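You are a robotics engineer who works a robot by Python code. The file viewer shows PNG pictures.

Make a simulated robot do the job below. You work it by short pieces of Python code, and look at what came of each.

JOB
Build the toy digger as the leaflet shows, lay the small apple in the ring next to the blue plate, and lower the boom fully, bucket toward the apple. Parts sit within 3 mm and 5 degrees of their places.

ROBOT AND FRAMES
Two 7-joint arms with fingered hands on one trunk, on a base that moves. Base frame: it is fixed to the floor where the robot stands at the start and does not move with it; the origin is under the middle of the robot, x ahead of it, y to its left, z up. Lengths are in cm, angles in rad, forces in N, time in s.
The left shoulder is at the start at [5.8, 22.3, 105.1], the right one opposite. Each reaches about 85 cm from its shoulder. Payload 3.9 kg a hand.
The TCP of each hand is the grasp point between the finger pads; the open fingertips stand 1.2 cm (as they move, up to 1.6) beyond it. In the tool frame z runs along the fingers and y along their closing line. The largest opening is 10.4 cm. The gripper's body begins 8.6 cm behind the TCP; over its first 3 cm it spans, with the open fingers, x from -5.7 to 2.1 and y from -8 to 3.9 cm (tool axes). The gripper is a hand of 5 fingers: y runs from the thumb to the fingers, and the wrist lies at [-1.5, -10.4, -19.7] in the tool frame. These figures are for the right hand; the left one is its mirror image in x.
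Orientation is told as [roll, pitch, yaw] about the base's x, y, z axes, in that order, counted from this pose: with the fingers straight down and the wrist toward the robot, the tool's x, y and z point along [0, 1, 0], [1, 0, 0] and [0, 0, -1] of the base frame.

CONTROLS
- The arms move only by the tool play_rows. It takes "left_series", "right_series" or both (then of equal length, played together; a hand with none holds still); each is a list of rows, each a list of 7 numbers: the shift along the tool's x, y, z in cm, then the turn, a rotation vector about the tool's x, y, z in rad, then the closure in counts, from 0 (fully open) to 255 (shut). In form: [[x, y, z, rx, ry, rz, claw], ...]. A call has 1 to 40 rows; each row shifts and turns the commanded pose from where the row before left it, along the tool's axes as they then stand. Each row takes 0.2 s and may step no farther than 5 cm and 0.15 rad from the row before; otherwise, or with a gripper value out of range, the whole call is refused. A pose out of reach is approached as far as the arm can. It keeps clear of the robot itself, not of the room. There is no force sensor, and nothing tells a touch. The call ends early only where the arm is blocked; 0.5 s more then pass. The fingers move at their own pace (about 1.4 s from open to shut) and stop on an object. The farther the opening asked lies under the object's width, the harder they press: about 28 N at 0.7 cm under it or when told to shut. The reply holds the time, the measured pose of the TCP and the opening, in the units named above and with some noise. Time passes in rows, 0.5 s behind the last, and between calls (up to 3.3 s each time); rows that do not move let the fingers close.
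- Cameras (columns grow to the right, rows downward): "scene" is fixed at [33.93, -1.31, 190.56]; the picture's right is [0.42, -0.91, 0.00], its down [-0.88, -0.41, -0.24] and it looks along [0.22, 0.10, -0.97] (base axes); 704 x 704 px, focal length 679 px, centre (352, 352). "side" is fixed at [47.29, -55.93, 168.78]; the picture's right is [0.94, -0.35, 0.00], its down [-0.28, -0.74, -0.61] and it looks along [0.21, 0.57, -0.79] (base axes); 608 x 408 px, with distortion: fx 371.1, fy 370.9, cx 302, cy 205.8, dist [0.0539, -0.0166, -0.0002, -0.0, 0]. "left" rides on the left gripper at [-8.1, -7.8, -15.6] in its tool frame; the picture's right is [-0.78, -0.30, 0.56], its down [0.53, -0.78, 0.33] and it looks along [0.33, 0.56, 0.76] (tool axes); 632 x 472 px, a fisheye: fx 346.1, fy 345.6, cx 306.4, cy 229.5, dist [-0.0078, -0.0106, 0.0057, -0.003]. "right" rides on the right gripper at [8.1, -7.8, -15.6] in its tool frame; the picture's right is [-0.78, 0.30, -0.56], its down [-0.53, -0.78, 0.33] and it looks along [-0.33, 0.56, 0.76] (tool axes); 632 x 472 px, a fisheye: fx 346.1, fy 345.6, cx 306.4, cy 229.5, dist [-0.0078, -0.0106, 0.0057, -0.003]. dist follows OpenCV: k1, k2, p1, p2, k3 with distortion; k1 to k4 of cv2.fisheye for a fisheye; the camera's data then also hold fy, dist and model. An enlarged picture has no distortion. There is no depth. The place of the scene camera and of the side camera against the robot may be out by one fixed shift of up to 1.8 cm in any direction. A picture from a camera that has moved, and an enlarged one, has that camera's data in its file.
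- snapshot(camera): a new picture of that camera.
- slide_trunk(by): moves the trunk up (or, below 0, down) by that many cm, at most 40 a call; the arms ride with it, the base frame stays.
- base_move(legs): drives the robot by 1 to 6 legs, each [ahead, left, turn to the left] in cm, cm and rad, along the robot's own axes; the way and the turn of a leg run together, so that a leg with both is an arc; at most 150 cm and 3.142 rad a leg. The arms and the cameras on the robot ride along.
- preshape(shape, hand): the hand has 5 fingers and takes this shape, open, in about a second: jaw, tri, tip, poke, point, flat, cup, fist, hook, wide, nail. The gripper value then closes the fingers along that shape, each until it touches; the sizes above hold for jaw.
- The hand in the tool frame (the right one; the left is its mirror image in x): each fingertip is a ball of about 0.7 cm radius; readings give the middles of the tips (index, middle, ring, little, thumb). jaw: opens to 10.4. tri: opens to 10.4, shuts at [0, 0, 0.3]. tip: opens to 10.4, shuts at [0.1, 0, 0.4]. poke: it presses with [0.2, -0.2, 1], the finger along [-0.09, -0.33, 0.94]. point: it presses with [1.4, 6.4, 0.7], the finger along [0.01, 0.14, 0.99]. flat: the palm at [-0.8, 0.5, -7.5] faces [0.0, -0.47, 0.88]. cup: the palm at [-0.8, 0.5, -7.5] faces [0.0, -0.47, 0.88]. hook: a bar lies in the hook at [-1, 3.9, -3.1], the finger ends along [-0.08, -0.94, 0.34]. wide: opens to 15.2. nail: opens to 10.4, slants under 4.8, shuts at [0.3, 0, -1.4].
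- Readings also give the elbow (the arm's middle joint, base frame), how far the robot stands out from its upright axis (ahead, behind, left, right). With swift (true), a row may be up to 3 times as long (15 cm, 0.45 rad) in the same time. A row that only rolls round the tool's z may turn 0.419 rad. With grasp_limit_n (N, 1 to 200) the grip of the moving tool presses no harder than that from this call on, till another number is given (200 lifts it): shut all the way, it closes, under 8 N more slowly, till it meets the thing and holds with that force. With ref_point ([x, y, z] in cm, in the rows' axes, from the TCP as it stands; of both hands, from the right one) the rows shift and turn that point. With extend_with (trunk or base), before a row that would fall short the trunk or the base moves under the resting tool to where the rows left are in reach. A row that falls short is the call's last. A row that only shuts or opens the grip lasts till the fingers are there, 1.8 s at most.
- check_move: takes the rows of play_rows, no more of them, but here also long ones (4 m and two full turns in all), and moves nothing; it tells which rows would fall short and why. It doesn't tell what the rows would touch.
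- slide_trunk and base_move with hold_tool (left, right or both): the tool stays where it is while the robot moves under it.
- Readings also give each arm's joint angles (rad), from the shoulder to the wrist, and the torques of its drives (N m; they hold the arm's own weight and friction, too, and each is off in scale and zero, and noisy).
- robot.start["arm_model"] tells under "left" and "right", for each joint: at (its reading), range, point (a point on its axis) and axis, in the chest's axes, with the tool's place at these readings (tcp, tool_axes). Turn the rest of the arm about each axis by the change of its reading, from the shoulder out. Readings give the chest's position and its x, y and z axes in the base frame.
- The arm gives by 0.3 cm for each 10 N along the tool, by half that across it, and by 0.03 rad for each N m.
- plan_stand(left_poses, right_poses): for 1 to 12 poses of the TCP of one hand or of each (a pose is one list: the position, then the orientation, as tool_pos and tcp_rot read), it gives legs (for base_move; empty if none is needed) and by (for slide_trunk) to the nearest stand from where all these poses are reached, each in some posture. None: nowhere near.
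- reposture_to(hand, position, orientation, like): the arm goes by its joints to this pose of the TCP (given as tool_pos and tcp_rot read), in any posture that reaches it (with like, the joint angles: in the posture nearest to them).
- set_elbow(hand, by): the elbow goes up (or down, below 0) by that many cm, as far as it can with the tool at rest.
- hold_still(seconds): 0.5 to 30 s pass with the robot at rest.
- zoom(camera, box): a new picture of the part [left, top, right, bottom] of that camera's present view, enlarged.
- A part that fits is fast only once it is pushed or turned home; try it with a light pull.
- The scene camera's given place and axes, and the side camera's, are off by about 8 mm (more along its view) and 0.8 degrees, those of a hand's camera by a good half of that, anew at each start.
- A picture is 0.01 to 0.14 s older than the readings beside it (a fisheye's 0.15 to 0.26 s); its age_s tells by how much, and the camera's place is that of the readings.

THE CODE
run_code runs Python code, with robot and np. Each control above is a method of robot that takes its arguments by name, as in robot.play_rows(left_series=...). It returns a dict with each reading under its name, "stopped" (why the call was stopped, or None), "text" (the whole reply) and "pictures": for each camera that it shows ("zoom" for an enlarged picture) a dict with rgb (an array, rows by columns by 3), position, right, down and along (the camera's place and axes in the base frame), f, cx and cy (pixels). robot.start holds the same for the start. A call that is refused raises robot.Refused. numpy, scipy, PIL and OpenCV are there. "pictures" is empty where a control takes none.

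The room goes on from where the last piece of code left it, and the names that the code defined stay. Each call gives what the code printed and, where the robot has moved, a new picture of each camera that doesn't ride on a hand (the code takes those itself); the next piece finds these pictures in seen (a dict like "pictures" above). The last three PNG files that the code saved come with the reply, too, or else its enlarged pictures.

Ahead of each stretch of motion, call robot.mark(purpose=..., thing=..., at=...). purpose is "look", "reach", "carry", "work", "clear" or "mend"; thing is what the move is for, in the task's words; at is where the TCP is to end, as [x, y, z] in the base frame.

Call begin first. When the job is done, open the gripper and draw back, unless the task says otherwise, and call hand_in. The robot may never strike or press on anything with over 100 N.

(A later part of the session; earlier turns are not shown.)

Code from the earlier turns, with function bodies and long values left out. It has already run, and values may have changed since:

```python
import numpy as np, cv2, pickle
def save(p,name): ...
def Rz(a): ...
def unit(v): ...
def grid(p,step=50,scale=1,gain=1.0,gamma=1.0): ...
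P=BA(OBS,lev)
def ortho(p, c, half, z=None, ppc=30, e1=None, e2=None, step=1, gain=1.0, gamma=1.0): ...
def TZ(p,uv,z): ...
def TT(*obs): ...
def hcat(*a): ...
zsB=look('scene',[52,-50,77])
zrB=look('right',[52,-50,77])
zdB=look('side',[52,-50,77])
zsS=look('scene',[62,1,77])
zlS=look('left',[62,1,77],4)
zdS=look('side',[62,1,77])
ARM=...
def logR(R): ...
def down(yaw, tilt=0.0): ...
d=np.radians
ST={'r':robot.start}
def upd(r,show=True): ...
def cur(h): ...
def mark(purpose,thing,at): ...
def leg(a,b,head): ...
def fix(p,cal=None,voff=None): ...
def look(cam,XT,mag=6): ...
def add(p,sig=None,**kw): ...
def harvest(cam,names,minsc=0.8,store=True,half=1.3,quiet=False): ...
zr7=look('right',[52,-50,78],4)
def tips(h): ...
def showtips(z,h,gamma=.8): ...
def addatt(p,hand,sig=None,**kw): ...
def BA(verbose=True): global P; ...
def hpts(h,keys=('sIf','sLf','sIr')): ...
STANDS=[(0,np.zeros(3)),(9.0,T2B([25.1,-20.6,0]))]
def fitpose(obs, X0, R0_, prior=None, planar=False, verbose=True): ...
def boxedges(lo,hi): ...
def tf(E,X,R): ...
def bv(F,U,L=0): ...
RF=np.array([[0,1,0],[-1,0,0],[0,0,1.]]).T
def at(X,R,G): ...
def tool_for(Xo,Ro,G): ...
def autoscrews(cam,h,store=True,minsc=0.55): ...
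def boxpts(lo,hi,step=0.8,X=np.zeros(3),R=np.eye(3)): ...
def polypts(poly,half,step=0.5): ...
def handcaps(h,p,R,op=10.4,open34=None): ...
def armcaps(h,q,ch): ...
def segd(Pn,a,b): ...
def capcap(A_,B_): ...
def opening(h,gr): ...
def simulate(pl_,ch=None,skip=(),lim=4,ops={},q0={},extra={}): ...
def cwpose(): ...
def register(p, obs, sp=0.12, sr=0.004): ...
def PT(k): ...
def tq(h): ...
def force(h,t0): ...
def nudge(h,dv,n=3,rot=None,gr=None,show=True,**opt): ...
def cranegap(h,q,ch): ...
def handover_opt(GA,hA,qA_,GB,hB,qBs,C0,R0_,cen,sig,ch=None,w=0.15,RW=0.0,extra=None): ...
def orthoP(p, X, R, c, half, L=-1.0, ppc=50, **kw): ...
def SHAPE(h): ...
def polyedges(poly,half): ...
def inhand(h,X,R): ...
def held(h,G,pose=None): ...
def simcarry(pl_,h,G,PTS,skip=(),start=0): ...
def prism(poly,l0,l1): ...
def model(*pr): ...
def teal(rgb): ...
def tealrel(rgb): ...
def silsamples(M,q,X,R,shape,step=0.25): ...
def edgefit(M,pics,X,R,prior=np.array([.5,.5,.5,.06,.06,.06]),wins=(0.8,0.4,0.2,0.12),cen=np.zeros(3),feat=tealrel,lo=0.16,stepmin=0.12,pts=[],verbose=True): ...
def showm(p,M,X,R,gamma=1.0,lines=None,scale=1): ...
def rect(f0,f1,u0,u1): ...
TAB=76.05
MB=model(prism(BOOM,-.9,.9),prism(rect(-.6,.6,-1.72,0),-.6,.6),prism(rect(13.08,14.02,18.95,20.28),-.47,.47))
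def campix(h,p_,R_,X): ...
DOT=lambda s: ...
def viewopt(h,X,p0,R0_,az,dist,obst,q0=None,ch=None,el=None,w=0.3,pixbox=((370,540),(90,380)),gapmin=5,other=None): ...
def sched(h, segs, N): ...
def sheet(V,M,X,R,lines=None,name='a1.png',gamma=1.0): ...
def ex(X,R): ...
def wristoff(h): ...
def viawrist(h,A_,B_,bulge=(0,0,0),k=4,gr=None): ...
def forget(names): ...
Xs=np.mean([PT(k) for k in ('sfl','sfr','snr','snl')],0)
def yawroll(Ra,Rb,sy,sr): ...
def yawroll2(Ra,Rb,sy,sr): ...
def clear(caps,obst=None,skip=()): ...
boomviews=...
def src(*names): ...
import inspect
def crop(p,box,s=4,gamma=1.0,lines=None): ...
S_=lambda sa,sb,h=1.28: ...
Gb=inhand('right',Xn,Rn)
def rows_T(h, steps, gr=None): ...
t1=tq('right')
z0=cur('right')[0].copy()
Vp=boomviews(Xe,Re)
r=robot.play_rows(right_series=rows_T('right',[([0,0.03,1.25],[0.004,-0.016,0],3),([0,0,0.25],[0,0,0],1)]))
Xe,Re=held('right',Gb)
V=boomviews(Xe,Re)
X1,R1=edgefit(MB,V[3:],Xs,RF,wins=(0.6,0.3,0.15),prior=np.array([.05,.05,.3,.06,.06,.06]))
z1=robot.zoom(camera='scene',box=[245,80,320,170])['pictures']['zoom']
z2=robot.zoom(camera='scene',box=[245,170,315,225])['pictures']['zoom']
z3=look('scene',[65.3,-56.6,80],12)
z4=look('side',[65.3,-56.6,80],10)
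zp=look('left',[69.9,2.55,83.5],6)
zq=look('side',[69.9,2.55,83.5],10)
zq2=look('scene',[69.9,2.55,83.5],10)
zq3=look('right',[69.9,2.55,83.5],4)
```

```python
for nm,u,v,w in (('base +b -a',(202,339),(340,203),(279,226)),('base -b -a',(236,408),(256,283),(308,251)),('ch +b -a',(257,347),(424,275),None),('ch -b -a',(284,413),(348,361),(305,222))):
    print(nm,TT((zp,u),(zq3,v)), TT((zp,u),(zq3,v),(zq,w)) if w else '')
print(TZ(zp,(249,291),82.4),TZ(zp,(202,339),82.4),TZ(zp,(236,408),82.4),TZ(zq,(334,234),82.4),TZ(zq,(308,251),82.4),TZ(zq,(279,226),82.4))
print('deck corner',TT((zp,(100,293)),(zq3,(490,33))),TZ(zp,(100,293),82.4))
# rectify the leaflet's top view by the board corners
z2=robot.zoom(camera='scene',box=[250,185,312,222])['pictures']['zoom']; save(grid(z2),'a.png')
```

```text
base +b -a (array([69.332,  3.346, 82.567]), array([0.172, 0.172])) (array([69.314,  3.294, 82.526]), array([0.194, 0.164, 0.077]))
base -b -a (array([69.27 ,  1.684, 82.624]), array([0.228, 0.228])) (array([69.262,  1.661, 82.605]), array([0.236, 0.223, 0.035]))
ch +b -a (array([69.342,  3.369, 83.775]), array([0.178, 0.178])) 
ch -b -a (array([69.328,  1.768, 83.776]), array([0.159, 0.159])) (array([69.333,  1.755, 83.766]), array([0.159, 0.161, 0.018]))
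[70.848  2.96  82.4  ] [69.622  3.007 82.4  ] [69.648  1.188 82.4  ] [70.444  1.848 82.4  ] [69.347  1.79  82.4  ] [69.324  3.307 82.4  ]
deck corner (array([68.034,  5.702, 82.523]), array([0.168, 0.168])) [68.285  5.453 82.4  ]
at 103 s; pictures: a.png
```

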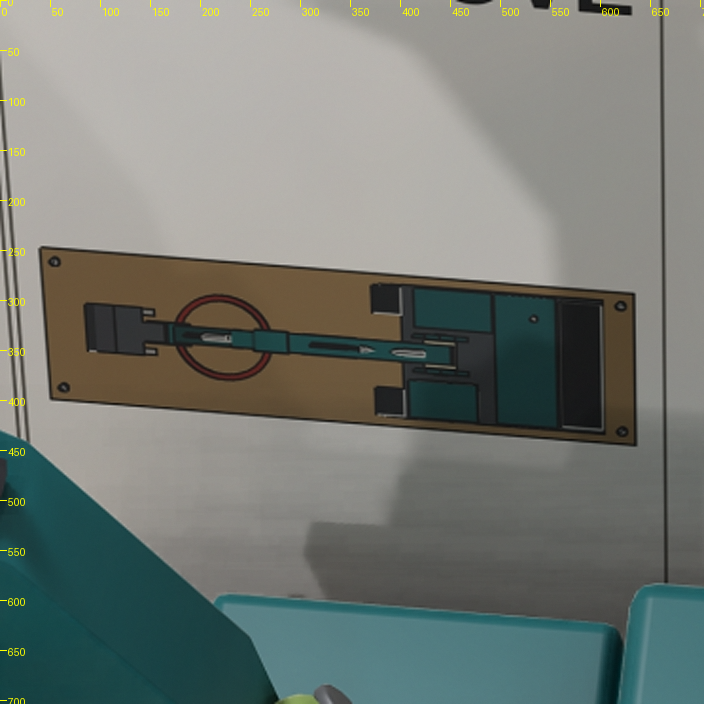

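```python
src('ikT','ik','chestT','chest','rep','viawrist','yawroll2','path','norm_wps','viewopt','handover_opt','simcarry')
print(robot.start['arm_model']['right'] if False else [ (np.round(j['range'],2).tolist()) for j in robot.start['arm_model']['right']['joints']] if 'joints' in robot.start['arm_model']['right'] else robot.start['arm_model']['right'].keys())
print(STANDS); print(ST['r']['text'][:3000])
```

```text
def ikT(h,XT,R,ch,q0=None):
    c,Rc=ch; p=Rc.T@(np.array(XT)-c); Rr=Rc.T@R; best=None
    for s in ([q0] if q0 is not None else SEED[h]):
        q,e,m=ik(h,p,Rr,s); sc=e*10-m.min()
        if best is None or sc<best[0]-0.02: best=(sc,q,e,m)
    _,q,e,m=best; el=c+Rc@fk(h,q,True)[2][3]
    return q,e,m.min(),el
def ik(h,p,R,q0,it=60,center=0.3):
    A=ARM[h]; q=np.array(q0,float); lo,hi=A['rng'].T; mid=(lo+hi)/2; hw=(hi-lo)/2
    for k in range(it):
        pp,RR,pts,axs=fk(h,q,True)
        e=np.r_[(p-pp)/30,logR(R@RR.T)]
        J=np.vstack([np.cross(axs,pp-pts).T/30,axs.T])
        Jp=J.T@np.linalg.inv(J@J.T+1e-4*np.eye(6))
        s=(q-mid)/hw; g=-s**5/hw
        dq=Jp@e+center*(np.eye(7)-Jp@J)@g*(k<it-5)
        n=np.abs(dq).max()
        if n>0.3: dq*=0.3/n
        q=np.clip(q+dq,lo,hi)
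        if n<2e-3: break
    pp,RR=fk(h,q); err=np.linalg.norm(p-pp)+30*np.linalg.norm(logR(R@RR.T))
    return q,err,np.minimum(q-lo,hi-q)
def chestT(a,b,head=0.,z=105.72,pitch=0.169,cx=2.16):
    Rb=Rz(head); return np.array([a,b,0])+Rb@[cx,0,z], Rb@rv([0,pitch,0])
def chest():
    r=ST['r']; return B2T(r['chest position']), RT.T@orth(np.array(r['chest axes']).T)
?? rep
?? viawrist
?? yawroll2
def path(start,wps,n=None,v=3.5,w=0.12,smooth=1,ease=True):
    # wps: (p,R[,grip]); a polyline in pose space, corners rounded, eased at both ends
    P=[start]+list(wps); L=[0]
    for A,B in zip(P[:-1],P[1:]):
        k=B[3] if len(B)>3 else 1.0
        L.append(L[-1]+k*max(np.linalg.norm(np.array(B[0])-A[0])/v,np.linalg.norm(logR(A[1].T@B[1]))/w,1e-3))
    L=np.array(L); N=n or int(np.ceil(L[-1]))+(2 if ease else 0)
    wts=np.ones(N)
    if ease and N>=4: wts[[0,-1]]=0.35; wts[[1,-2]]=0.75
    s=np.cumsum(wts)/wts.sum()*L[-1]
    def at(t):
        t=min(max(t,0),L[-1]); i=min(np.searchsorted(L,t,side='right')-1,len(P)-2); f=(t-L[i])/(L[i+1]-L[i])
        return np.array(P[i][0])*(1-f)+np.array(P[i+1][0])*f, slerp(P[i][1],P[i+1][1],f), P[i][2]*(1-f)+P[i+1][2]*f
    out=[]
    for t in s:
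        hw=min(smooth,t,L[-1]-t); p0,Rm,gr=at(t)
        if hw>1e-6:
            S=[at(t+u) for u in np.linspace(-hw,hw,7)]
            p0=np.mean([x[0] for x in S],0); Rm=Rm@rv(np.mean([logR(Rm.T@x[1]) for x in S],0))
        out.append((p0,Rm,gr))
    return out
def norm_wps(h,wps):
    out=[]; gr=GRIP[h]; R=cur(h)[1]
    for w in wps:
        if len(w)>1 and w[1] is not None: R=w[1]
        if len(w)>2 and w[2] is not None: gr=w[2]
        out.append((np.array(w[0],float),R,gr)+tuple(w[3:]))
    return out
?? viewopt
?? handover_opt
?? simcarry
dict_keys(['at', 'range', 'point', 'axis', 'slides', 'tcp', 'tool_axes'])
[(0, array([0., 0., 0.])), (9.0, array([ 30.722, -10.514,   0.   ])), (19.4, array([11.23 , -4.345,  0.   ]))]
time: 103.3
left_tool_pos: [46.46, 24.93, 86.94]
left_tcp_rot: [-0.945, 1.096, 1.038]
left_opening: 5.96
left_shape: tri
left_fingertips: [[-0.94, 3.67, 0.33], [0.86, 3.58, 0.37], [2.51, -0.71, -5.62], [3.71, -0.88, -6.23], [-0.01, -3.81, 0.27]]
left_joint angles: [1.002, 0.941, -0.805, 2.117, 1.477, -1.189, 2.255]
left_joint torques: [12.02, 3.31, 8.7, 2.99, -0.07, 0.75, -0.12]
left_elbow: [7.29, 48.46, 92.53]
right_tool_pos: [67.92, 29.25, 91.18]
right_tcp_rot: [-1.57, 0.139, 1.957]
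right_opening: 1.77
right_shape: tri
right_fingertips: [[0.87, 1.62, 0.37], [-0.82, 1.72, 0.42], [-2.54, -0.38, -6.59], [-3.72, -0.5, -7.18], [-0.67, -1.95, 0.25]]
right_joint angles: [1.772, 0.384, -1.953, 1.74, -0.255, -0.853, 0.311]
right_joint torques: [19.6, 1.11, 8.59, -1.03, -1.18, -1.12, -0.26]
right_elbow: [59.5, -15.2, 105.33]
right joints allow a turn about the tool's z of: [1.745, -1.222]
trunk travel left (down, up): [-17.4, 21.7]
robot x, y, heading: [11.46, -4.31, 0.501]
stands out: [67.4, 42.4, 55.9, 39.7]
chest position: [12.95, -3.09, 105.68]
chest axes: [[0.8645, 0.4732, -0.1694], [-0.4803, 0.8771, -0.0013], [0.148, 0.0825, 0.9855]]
at 103 s; pictures: none, as the robot has not moved
```

```python
print(ARM['right']['rng'].round(2).tolist()); print(ARM['left']['rng'].round(2).tolist())
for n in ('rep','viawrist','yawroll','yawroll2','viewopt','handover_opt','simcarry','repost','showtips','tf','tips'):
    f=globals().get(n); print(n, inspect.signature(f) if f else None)
sL=look('left',[63,2,77.3],3); sR=look('right',[63,2,77.3],2)
save(hcat(grid(sL),grid(zsS)),'a.png'); save(hcat(grid(zlS),grid(zdS)),'b.png')
z5=robot.zoom(camera='scene',box=[75,140,145,215])['pictures']['zoom']; z6=robot.zoom(camera='right',box=[0,0,632,472])['pictures']['zoom']
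save(hcat(z5['rgb'],z6['rgb']),'c.png')
```

```text
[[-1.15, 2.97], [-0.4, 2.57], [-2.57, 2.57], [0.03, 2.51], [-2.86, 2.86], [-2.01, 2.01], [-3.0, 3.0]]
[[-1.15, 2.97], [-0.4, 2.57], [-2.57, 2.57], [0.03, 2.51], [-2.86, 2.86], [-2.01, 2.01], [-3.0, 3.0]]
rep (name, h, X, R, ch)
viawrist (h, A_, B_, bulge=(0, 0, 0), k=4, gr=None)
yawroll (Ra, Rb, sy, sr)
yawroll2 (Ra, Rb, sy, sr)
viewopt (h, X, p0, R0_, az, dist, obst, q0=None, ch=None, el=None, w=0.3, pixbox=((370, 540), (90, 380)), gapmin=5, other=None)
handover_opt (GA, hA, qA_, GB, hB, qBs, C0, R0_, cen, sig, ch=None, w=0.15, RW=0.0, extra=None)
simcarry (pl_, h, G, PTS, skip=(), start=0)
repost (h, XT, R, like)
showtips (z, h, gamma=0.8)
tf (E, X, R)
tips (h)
at 103 s; pictures: a.png, b.png, c.png
```

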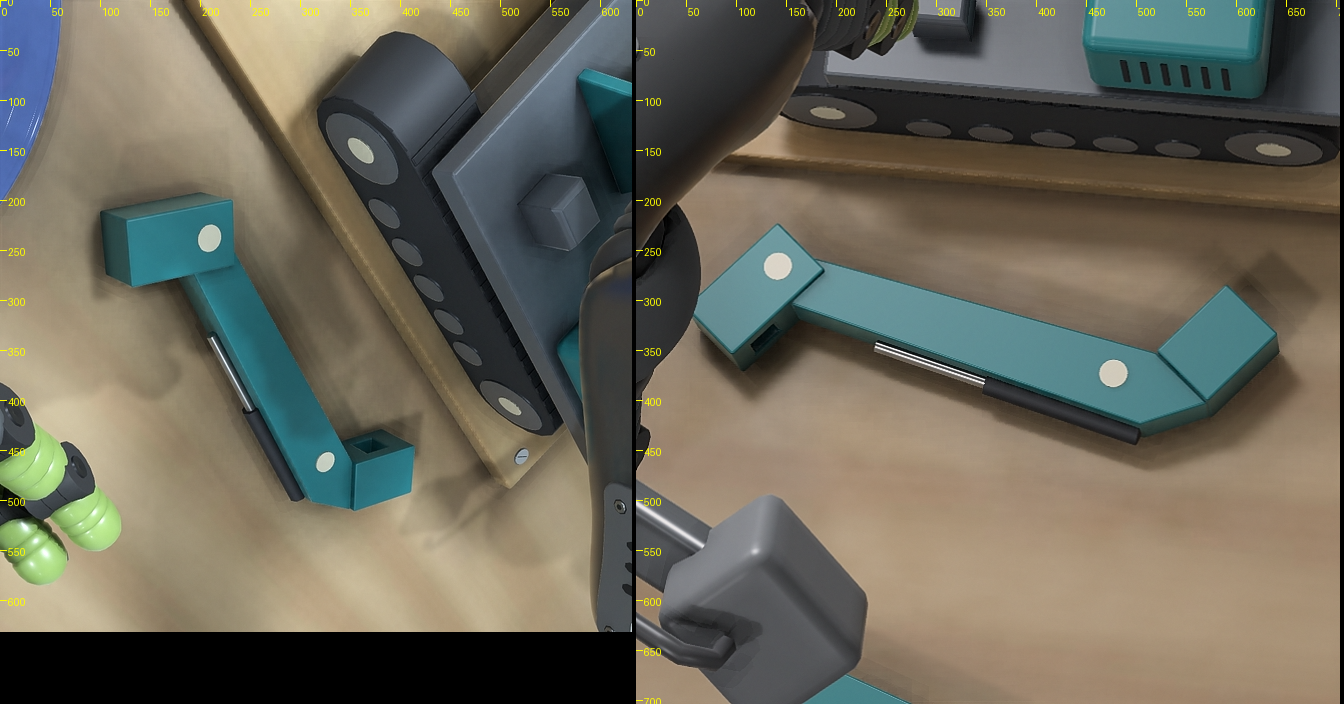

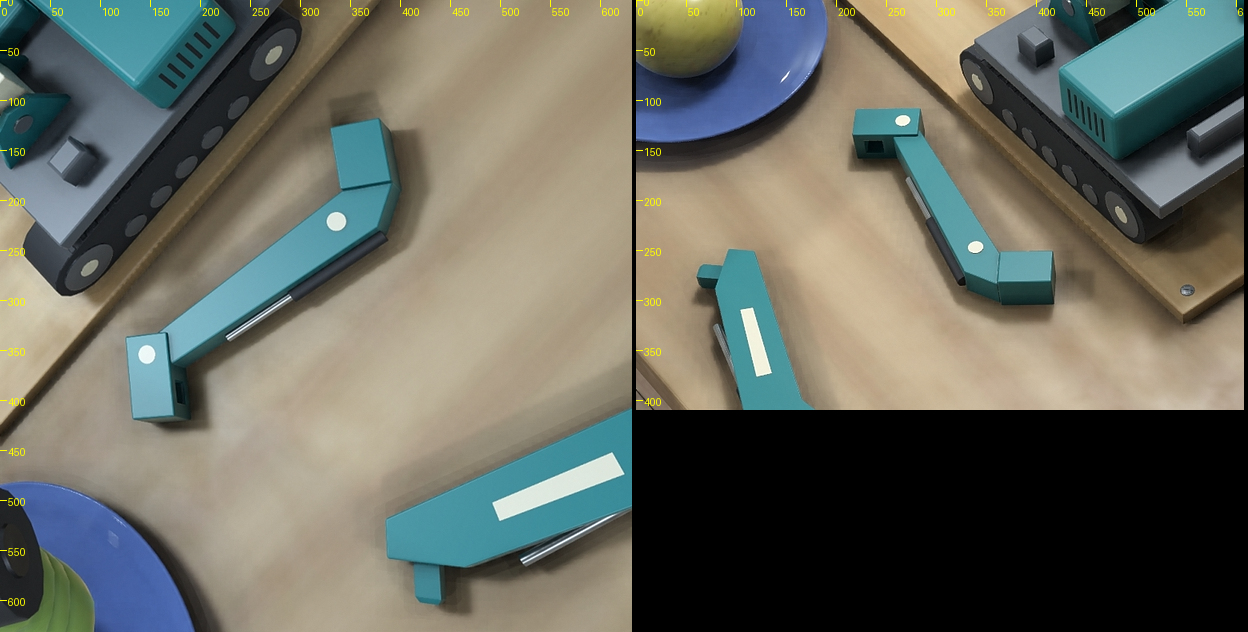

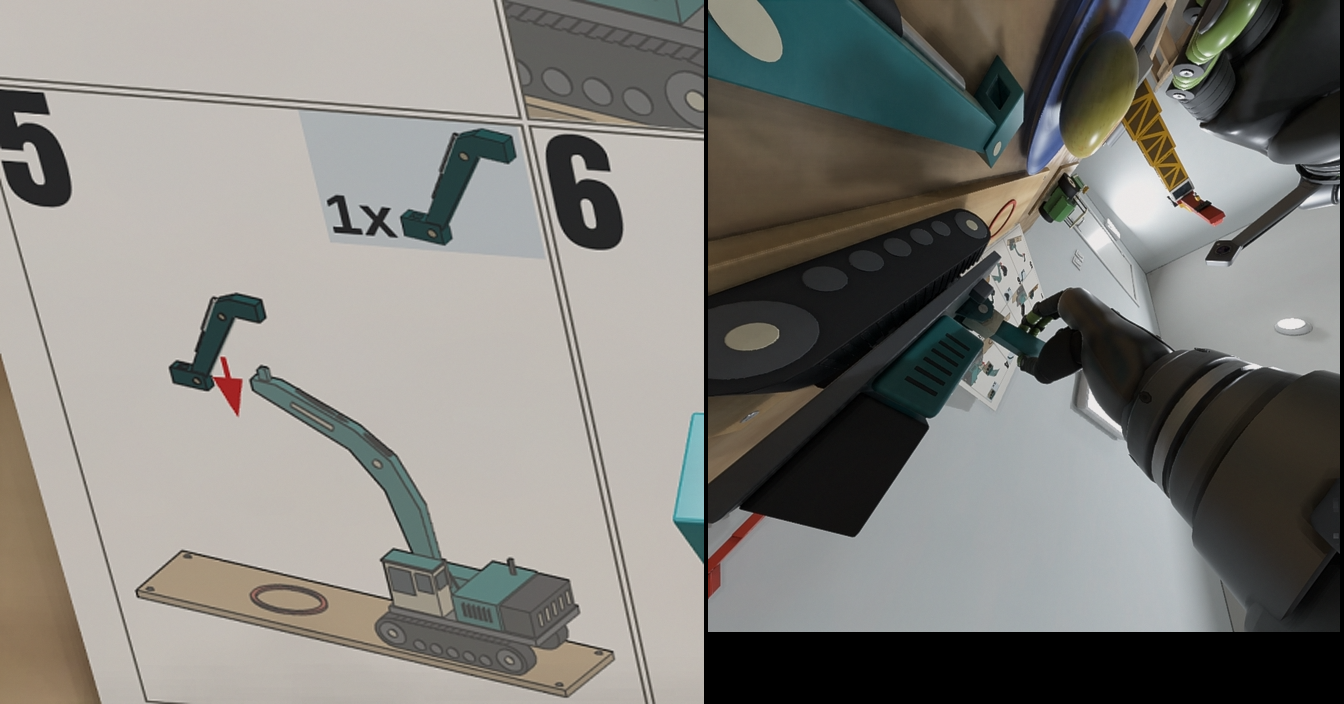

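```python
cs={'A':[(142,223),(126,337),(283,109)],'B':[(188,270),(160,333),(283,135)],'C':[(102,350),(169,416),(217,135)],'D':[(57,303),(133,419),(219,110)],
'E':[(590,286),(331,127),(416,251)],'F':[(641,335),(379,119),(418,281)],'G':[(571,401),(390,181),(364,282)],'H':[(521,353),(340,189),(364,252)],'d1':[(142,266),(147,354),(266.5,120.5)],'d2':[(477,373),(336,221),(339.5,247)]}
Q_={}
for k,v in cs.items():
    X,e=TT(*zip((zsS,zlS,zdS),v)); Q_[k]=X; print(k,X,e, TZ(zsS,v[0],78.05))
Fd=unit((Q_['D']-Q_['A'])+(Q_['C']-Q_['B'])+(Q_['H']-Q_['E'])+(Q_['G']-Q_['F'])); Fd[2]=0; Fd=unit(Fd); print(Fd, np.degrees(np.arctan2(Fd[1],Fd[0])))
Ud=np.cross(Fd,[0,0,-1.]); print(Ud, bv(1,0,0),bv(0,1,0),bv(0,0,1),RF)
```

```text
A [64.874  7.334 77.89 ] [0.02  0.042 0.047] [64.837  7.321 78.05 ]
B [63.817  6.002 77.607] [0.151 0.168 0.03 ] [63.556  5.837 78.05 ]
C [61.055  8.171 77.838] [0.146 0.163 0.062] [60.997  7.98  78.05 ]
D [62.183  9.528 77.961] [0.13  0.062 0.092] [62.266  9.435 78.05 ]
E [64.11  -5.676 77.97 ] [0.054 0.052 0.019] [64.058 -5.636 78.05 ]
F [62.913 -7.22  77.748] [0.089 0.027 0.116] [62.739 -7.221 78.05 ]
G [60.798 -5.423 77.749] [0.078 0.003 0.08 ] [60.642 -5.432 78.05 ]
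H [62.038 -3.871 77.87 ] [0.066 0.057 0.014] [61.922 -3.88  78.05 ]
d1 [63.606  7.152 77.964] [0.03  0.031 0.005] [63.563  7.16  78.05 ]
d2 [61.319 -2.697 77.798] [0.033 0.035 0.01 ] [61.231 -2.698 78.05 ]
[-0.771  0.637  0.   ] 140.43142843416553
[-0.637 -0.771 -0.   ] [1. 0. 0.] [0. 0. 1.] [0. 1. 0.] [[ 0. -1.  0.]
 [ 1.  0.  0.]
 [ 0.  0.  1.]]
at 103 s; pictures: none, as the robot has not moved
```

```python
RS0=np.array([Fd,[0,0,-1.],Ud]).T
XS0=(Q_['E']+Q_['H'])/2; XS0[2]=76.95
for k,v in Q_.items(): print(k,(RS0.T@(v-XS0))[[0,2,1]].round(2))
ims=[orthoP(p,XS0,RS0,(4.5,-3.5),(7.5,7),L=-0.9,ppc=45) for p in (zsS,zlS)]
save(hcat(*ims),'a.png')
# side faces with holes
h1=ortho(zdS,XS0+RS0@bv(8.8,-7.1,0),(2.5,1.6),e1=Fd,e2=[0,0,1],ppc=90,gamma=0.6); h2=ortho(zsS,XS0+RS0@bv(8.8,-7.1,0),(2.5,1.6),e1=Fd,e2=[0,0,1],ppc=90,gamma=0.6)
h3=ortho(sL,XS0+RS0@bv(0,0,0),(2.5,1.6),e1=Fd,e2=[0,0,1],ppc=90,gamma=0.6)
save(hcat(h1,h2,h3),'b.png'); print(XS0@Fd)
```

```text
A [  6.32 -10.48  -0.94]
B [ 6.29 -8.78 -0.66]
C [ 9.8  -8.69 -0.89]
D [  9.8  -10.46  -1.01]
E [-1.37  0.04 -1.02]
F [-1.43  1.99 -0.8 ]
G [ 1.34  1.95 -0.8 ]
H [ 1.37 -0.04 -0.92]
d1 [ 7.19 -9.53 -1.01]
d2 [ 2.67 -0.48 -0.85]
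-51.661772300551235
at 103 s; pictures: a.png, b.png
```

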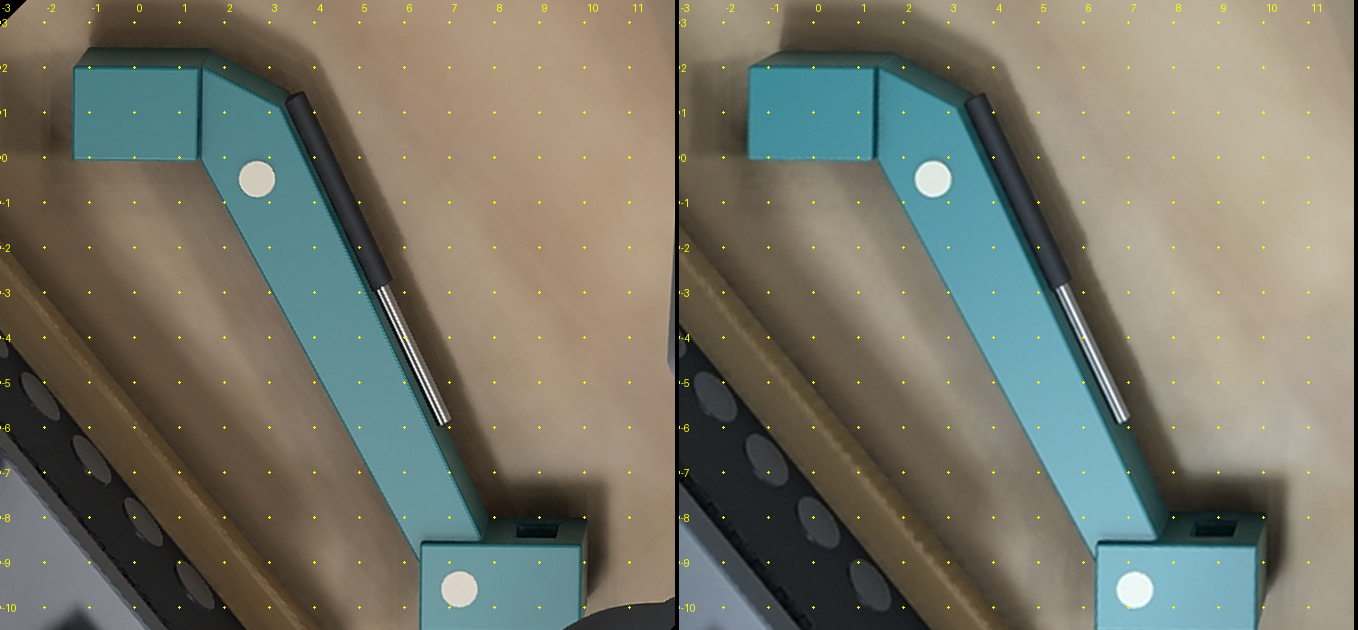

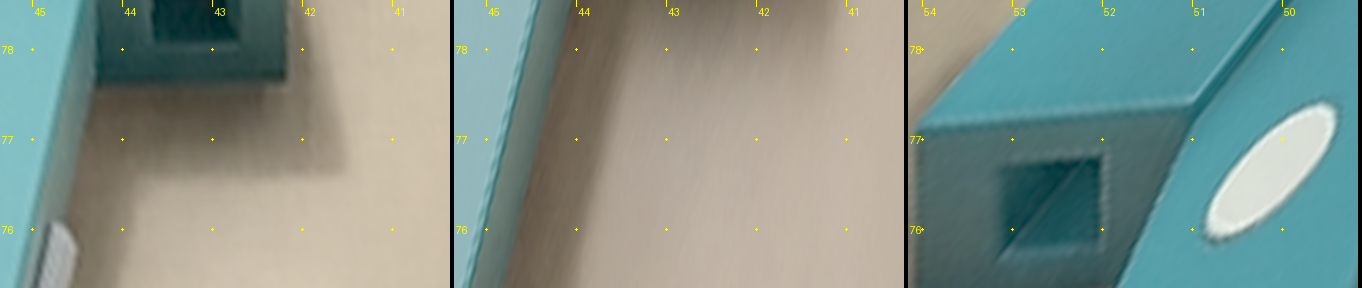

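```python
k1=look('scene',[50.5,-49,78],12); k2=look('side',[50.5,-49,78],10)
save(hcat(grid(zsB,gamma=0.6),grid(zdB,gamma=0.6)),'a.png'); save(hcat(grid(zr7,gamma=0.6),grid(zrB,gamma=0.6),grid(k2,gamma=0.6)),'b.png')
z5=robot.zoom(camera='scene',box=[125,150,195,220])['pictures']['zoom']; z6=look('left',[84.5,12,82],3); z7=look('right',[86.5,22,86],6)
save(hcat(z5['rgb'],z6['rgb'],z7['rgb']),'c.png')
```

```text
at 103 s; pictures: a.png, b.png, c.png
```

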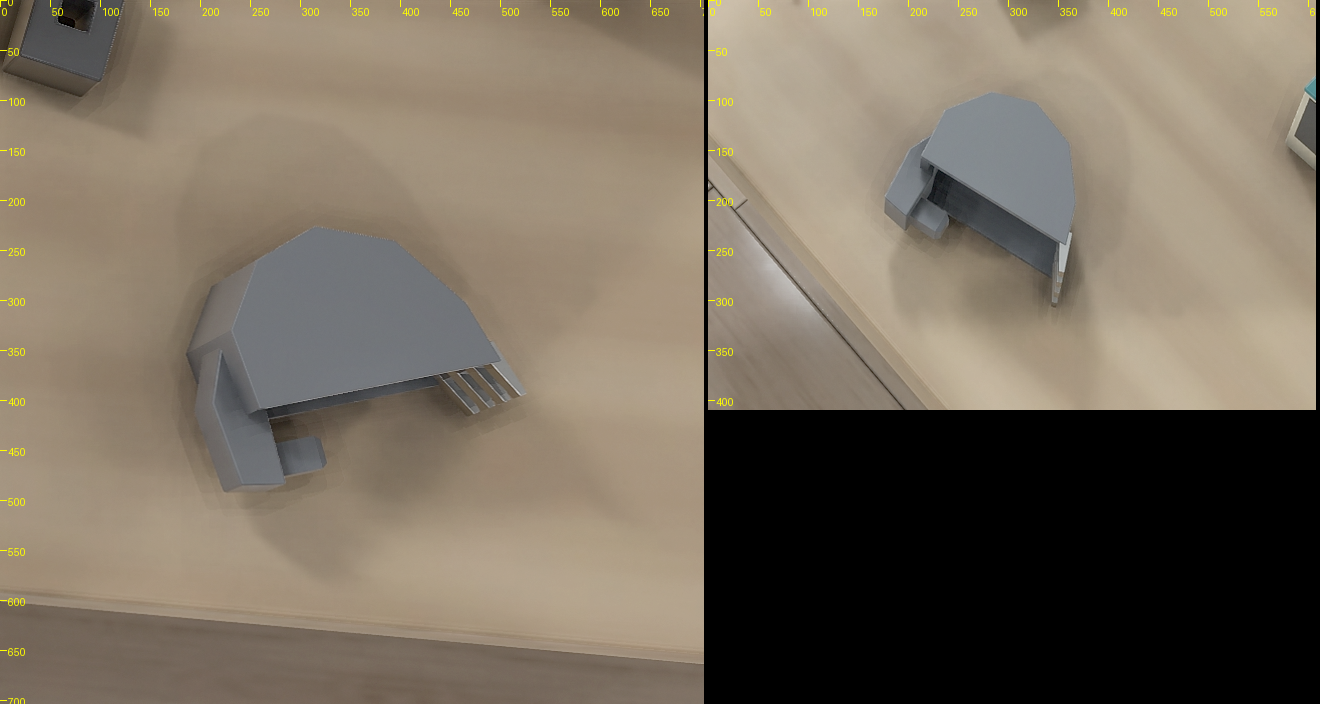

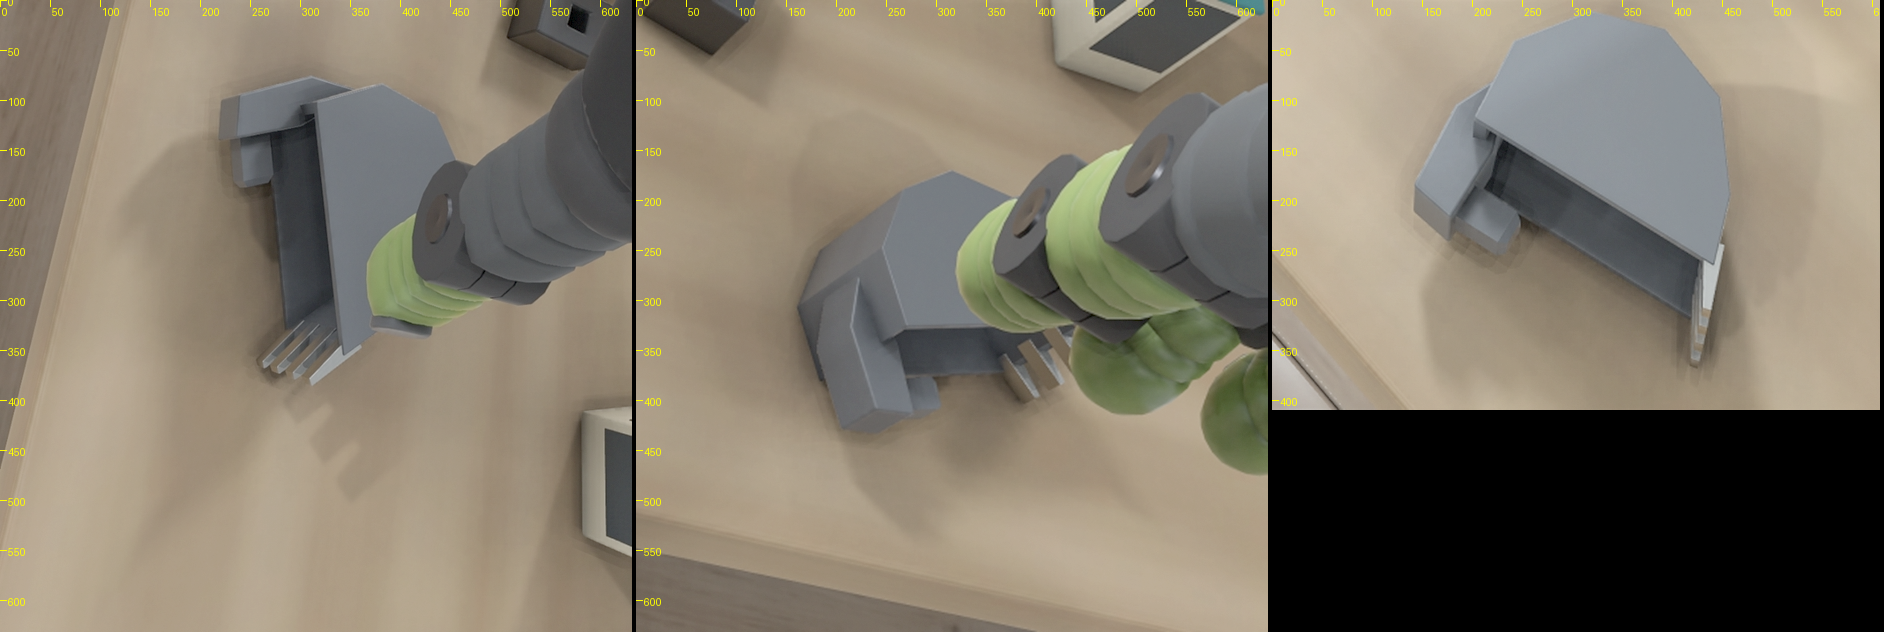

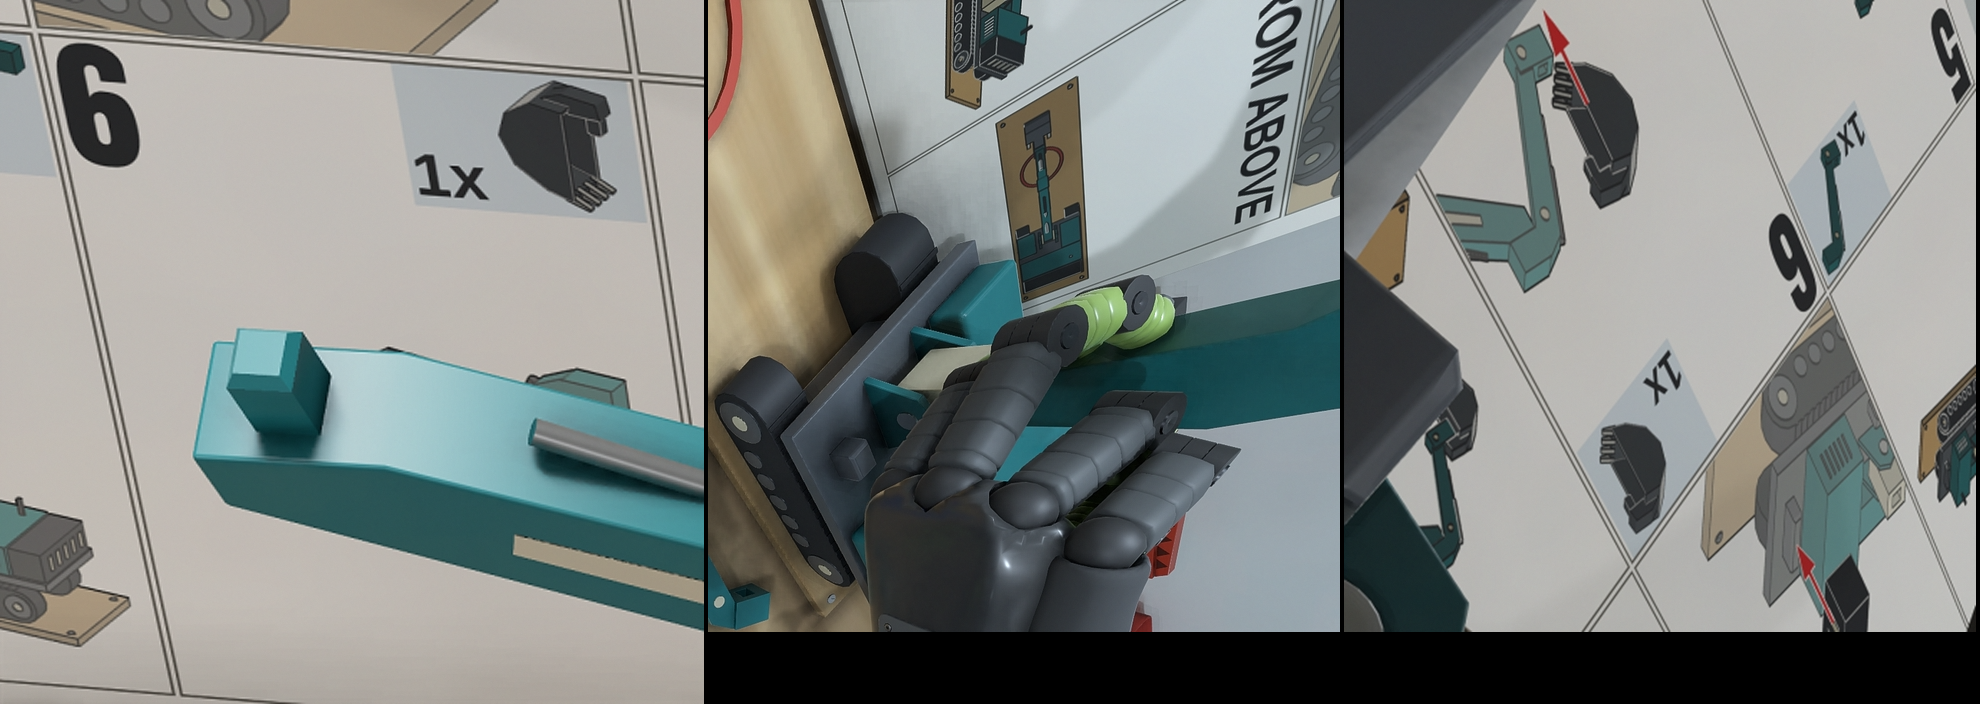

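```python
cs={'G':[(259,409),(214,156)],'p2':[(232,330),(238,109)],'p3':[(256,260),(284,92)],'p4':[(315,226),(329,103)],'p5':[(393,240),(362,145)],'p6':[(463,300),(369,195)],'A':[(500,361),(358,240)],
'b1':[(243,486),(177,198)],'b2':[(283,483),(198,216)],'b3':[(213,402),(201,147)]}
K_={}
for k,v in cs.items():
    X,e=TT(*zip((zsB,zdB),v)); K_[k]=X; print(k,X,e)
Ub=unit((K_['G']-K_['A'])*[1,1,0]); Fb=np.cross([0,0,-1.],Ub); print(Fb,Ub)
RK0=np.array([Fb,[0,0,-1.],Ub]).T; XK0=K_['b2'].copy(); XK0[2]=78.25
for k,v in K_.items(): print(k,(RK0.T@(v-XK0))[[0,2,1]].round(2))
save(hcat(*[orthoP(p,XK0,RK0,(3,-3),(5,5.5),L=-2.2,ppc=55,gamma=0.6) for p in (zsB,zdB,zr7)]),'a.png')
save(hcat(*[orthoP(p,XK0,RK0,(1.5,0),(3,3),L=-0.9,ppc=90,gamma=0.6) for p in (zsB,k2,zr7)]),'b.png')
save(hcat(*[orthoP(p,XK0,RK0,(1.5,0),(3,3),L=-0.45,ppc=90,gamma=0.6) for p in (zsB,k2,zr7)]),'c.png')
```

```text
G [ 49.457 -46.349  80.346] [0.021 0.021]
p2 [ 51.502 -45.57   80.478] [0.016 0.016]
p3 [ 53.484 -46.238  80.321] [0.006 0.006]
p4 [ 54.541 -47.806  80.352] [0.001 0.001]
p5 [ 54.35  -49.939  80.237] [0.011 0.011]
p6 [ 52.858 -51.681  80.709] [0.071 0.071]
A [ 51.285 -52.669  80.663] [0.056 0.056]
b1 [ 47.529 -46.31   79.068] [0.008 0.008]
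b2 [ 47.703 -47.4    78.994] [0.003 0.003]
b3 [ 49.678 -45.423  79.243] [0.021 0.021]
[0.961 0.278 0.   ] [-0.278  0.961 -0.   ]
G [ 1.98  0.52 -2.1 ]
p2 [ 4.16  0.7  -2.23]
p3 [ 5.88 -0.49 -2.07]
p4 [ 6.46 -2.29 -2.1 ]
p5 [ 5.68 -4.29 -1.99]
p6 [ 3.76 -5.54 -2.46]
A [ 1.98 -6.06 -2.41]
b1 [ 0.14  1.1  -0.82]
b2 [ 0.    0.   -0.74]
b3 [ 2.45  1.35 -0.99]
at 103 s; pictures: a.png, b.png, c.png
```

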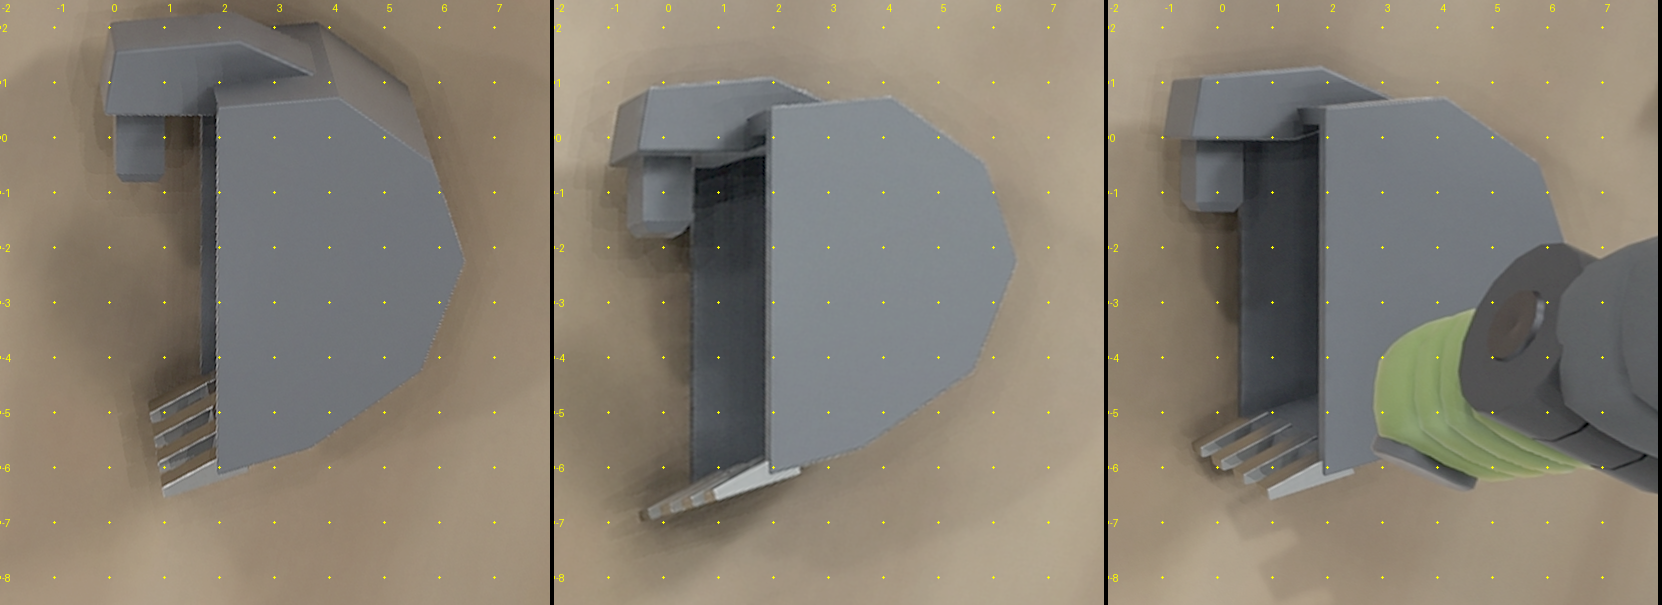

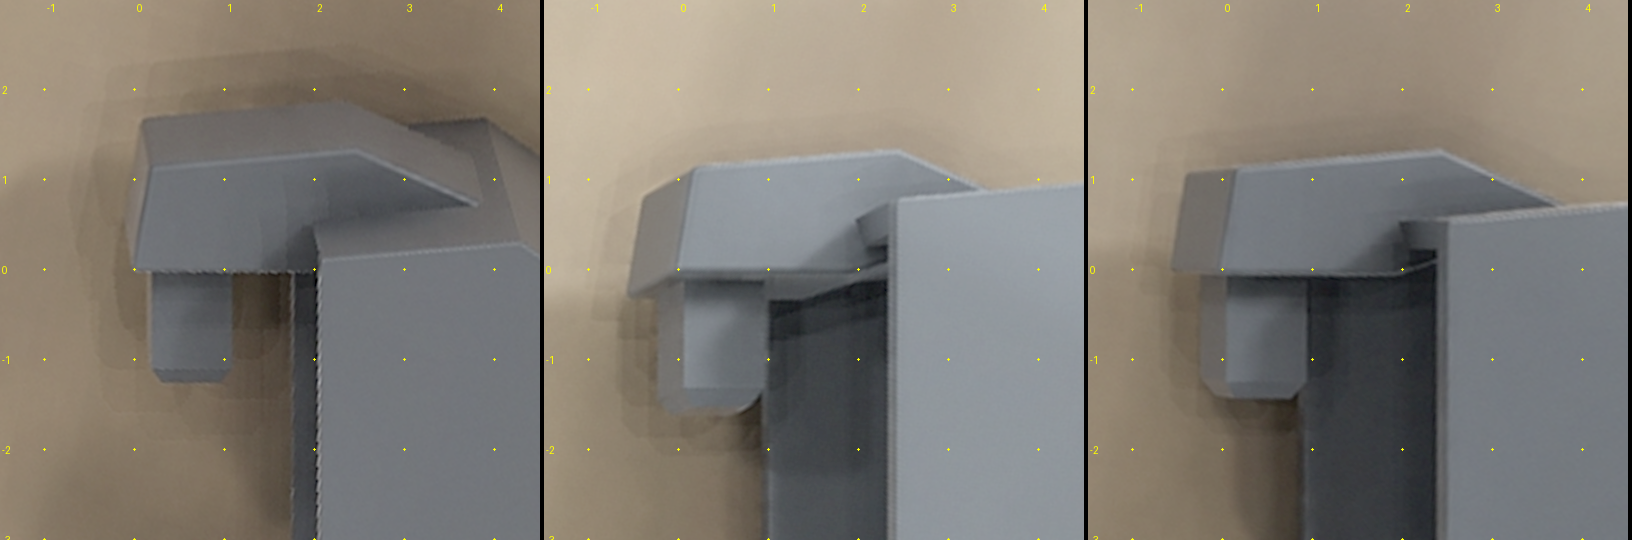

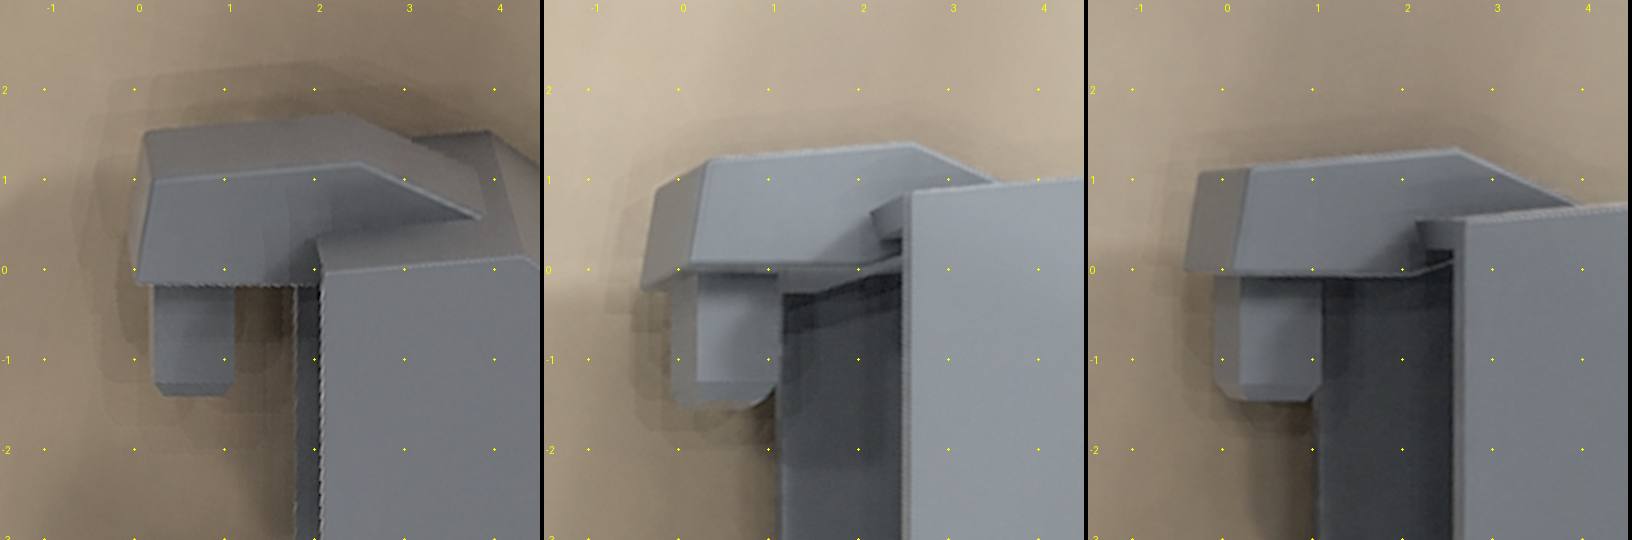

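```python
STICKP=[(1.4,0),(1.4,2.0),(3.2,1.15),(7.72,-8.62),(6.35,-8.9)]
MS=model(prism(rect(-1.37,1.37,0,2.0),-0.92,0.92),prism(STICKP,-0.83,0.83),prism(rect(6.32,9.87,-10.45,-8.62),-0.92,0.92))
SHELL=[(1.3,0.52),(3.45,0.7),(5.15,-0.42),(5.75,-2.25),(5.0,-4.25),(3.0,-5.6),(1.3,-6.08)]
MK=model(prism(SHELL,-2.2,2.2),prism([(-0.66,0),(-0.5,1.12),(1.8,1.33),(3.15,0.7),(1.3,0)],-0.85,0.85),prism(rect(-.45,.45,-1.3,0),-.45,.45))
XK0=XK0+RK0@bv(0.66,0,0)
MC=model(prism(rect(-2.65,2.65,0,5.7),-1.76,1.76),prism(rect(-2.67,2.92,5.7,5.98),-1.78,1.78))
XC0=np.array([65.455,-56.575,TAB]); RC0=Rz(d(92.55))@RF; XC1=np.array([69.92,2.55,82.42])
save(hcat(showm(z3,MC,XC0,RC0),showm(z4,MC,XC0,RC0)),'a.png')
def Gof(X,R,p,Rt): return inhand_(X,R,p,Rt)
print(type(Gb),Gb)
def cabgrasp(X,R,tilt,h=5.05):
    Rt=R@RF.T@down(d(-90),tilt); return X+R@bv(0,h,0),Rt
for t in (-25,25): print(t,cabgrasp(XC1,RF,d(t))[1][:,2])
```

```text
<class 'tuple'> (array([ 4.893, -0.193,  0.359]), array([[-0.142, -0.002, -0.99 ],
       [ 0.989,  0.03 , -0.142],
       [ 0.03 , -1.   , -0.002]]))
-25 [-0.423 -0.    -0.906]
25 [ 0.423  0.    -0.906]
at 103 s; pictures: a.png
```

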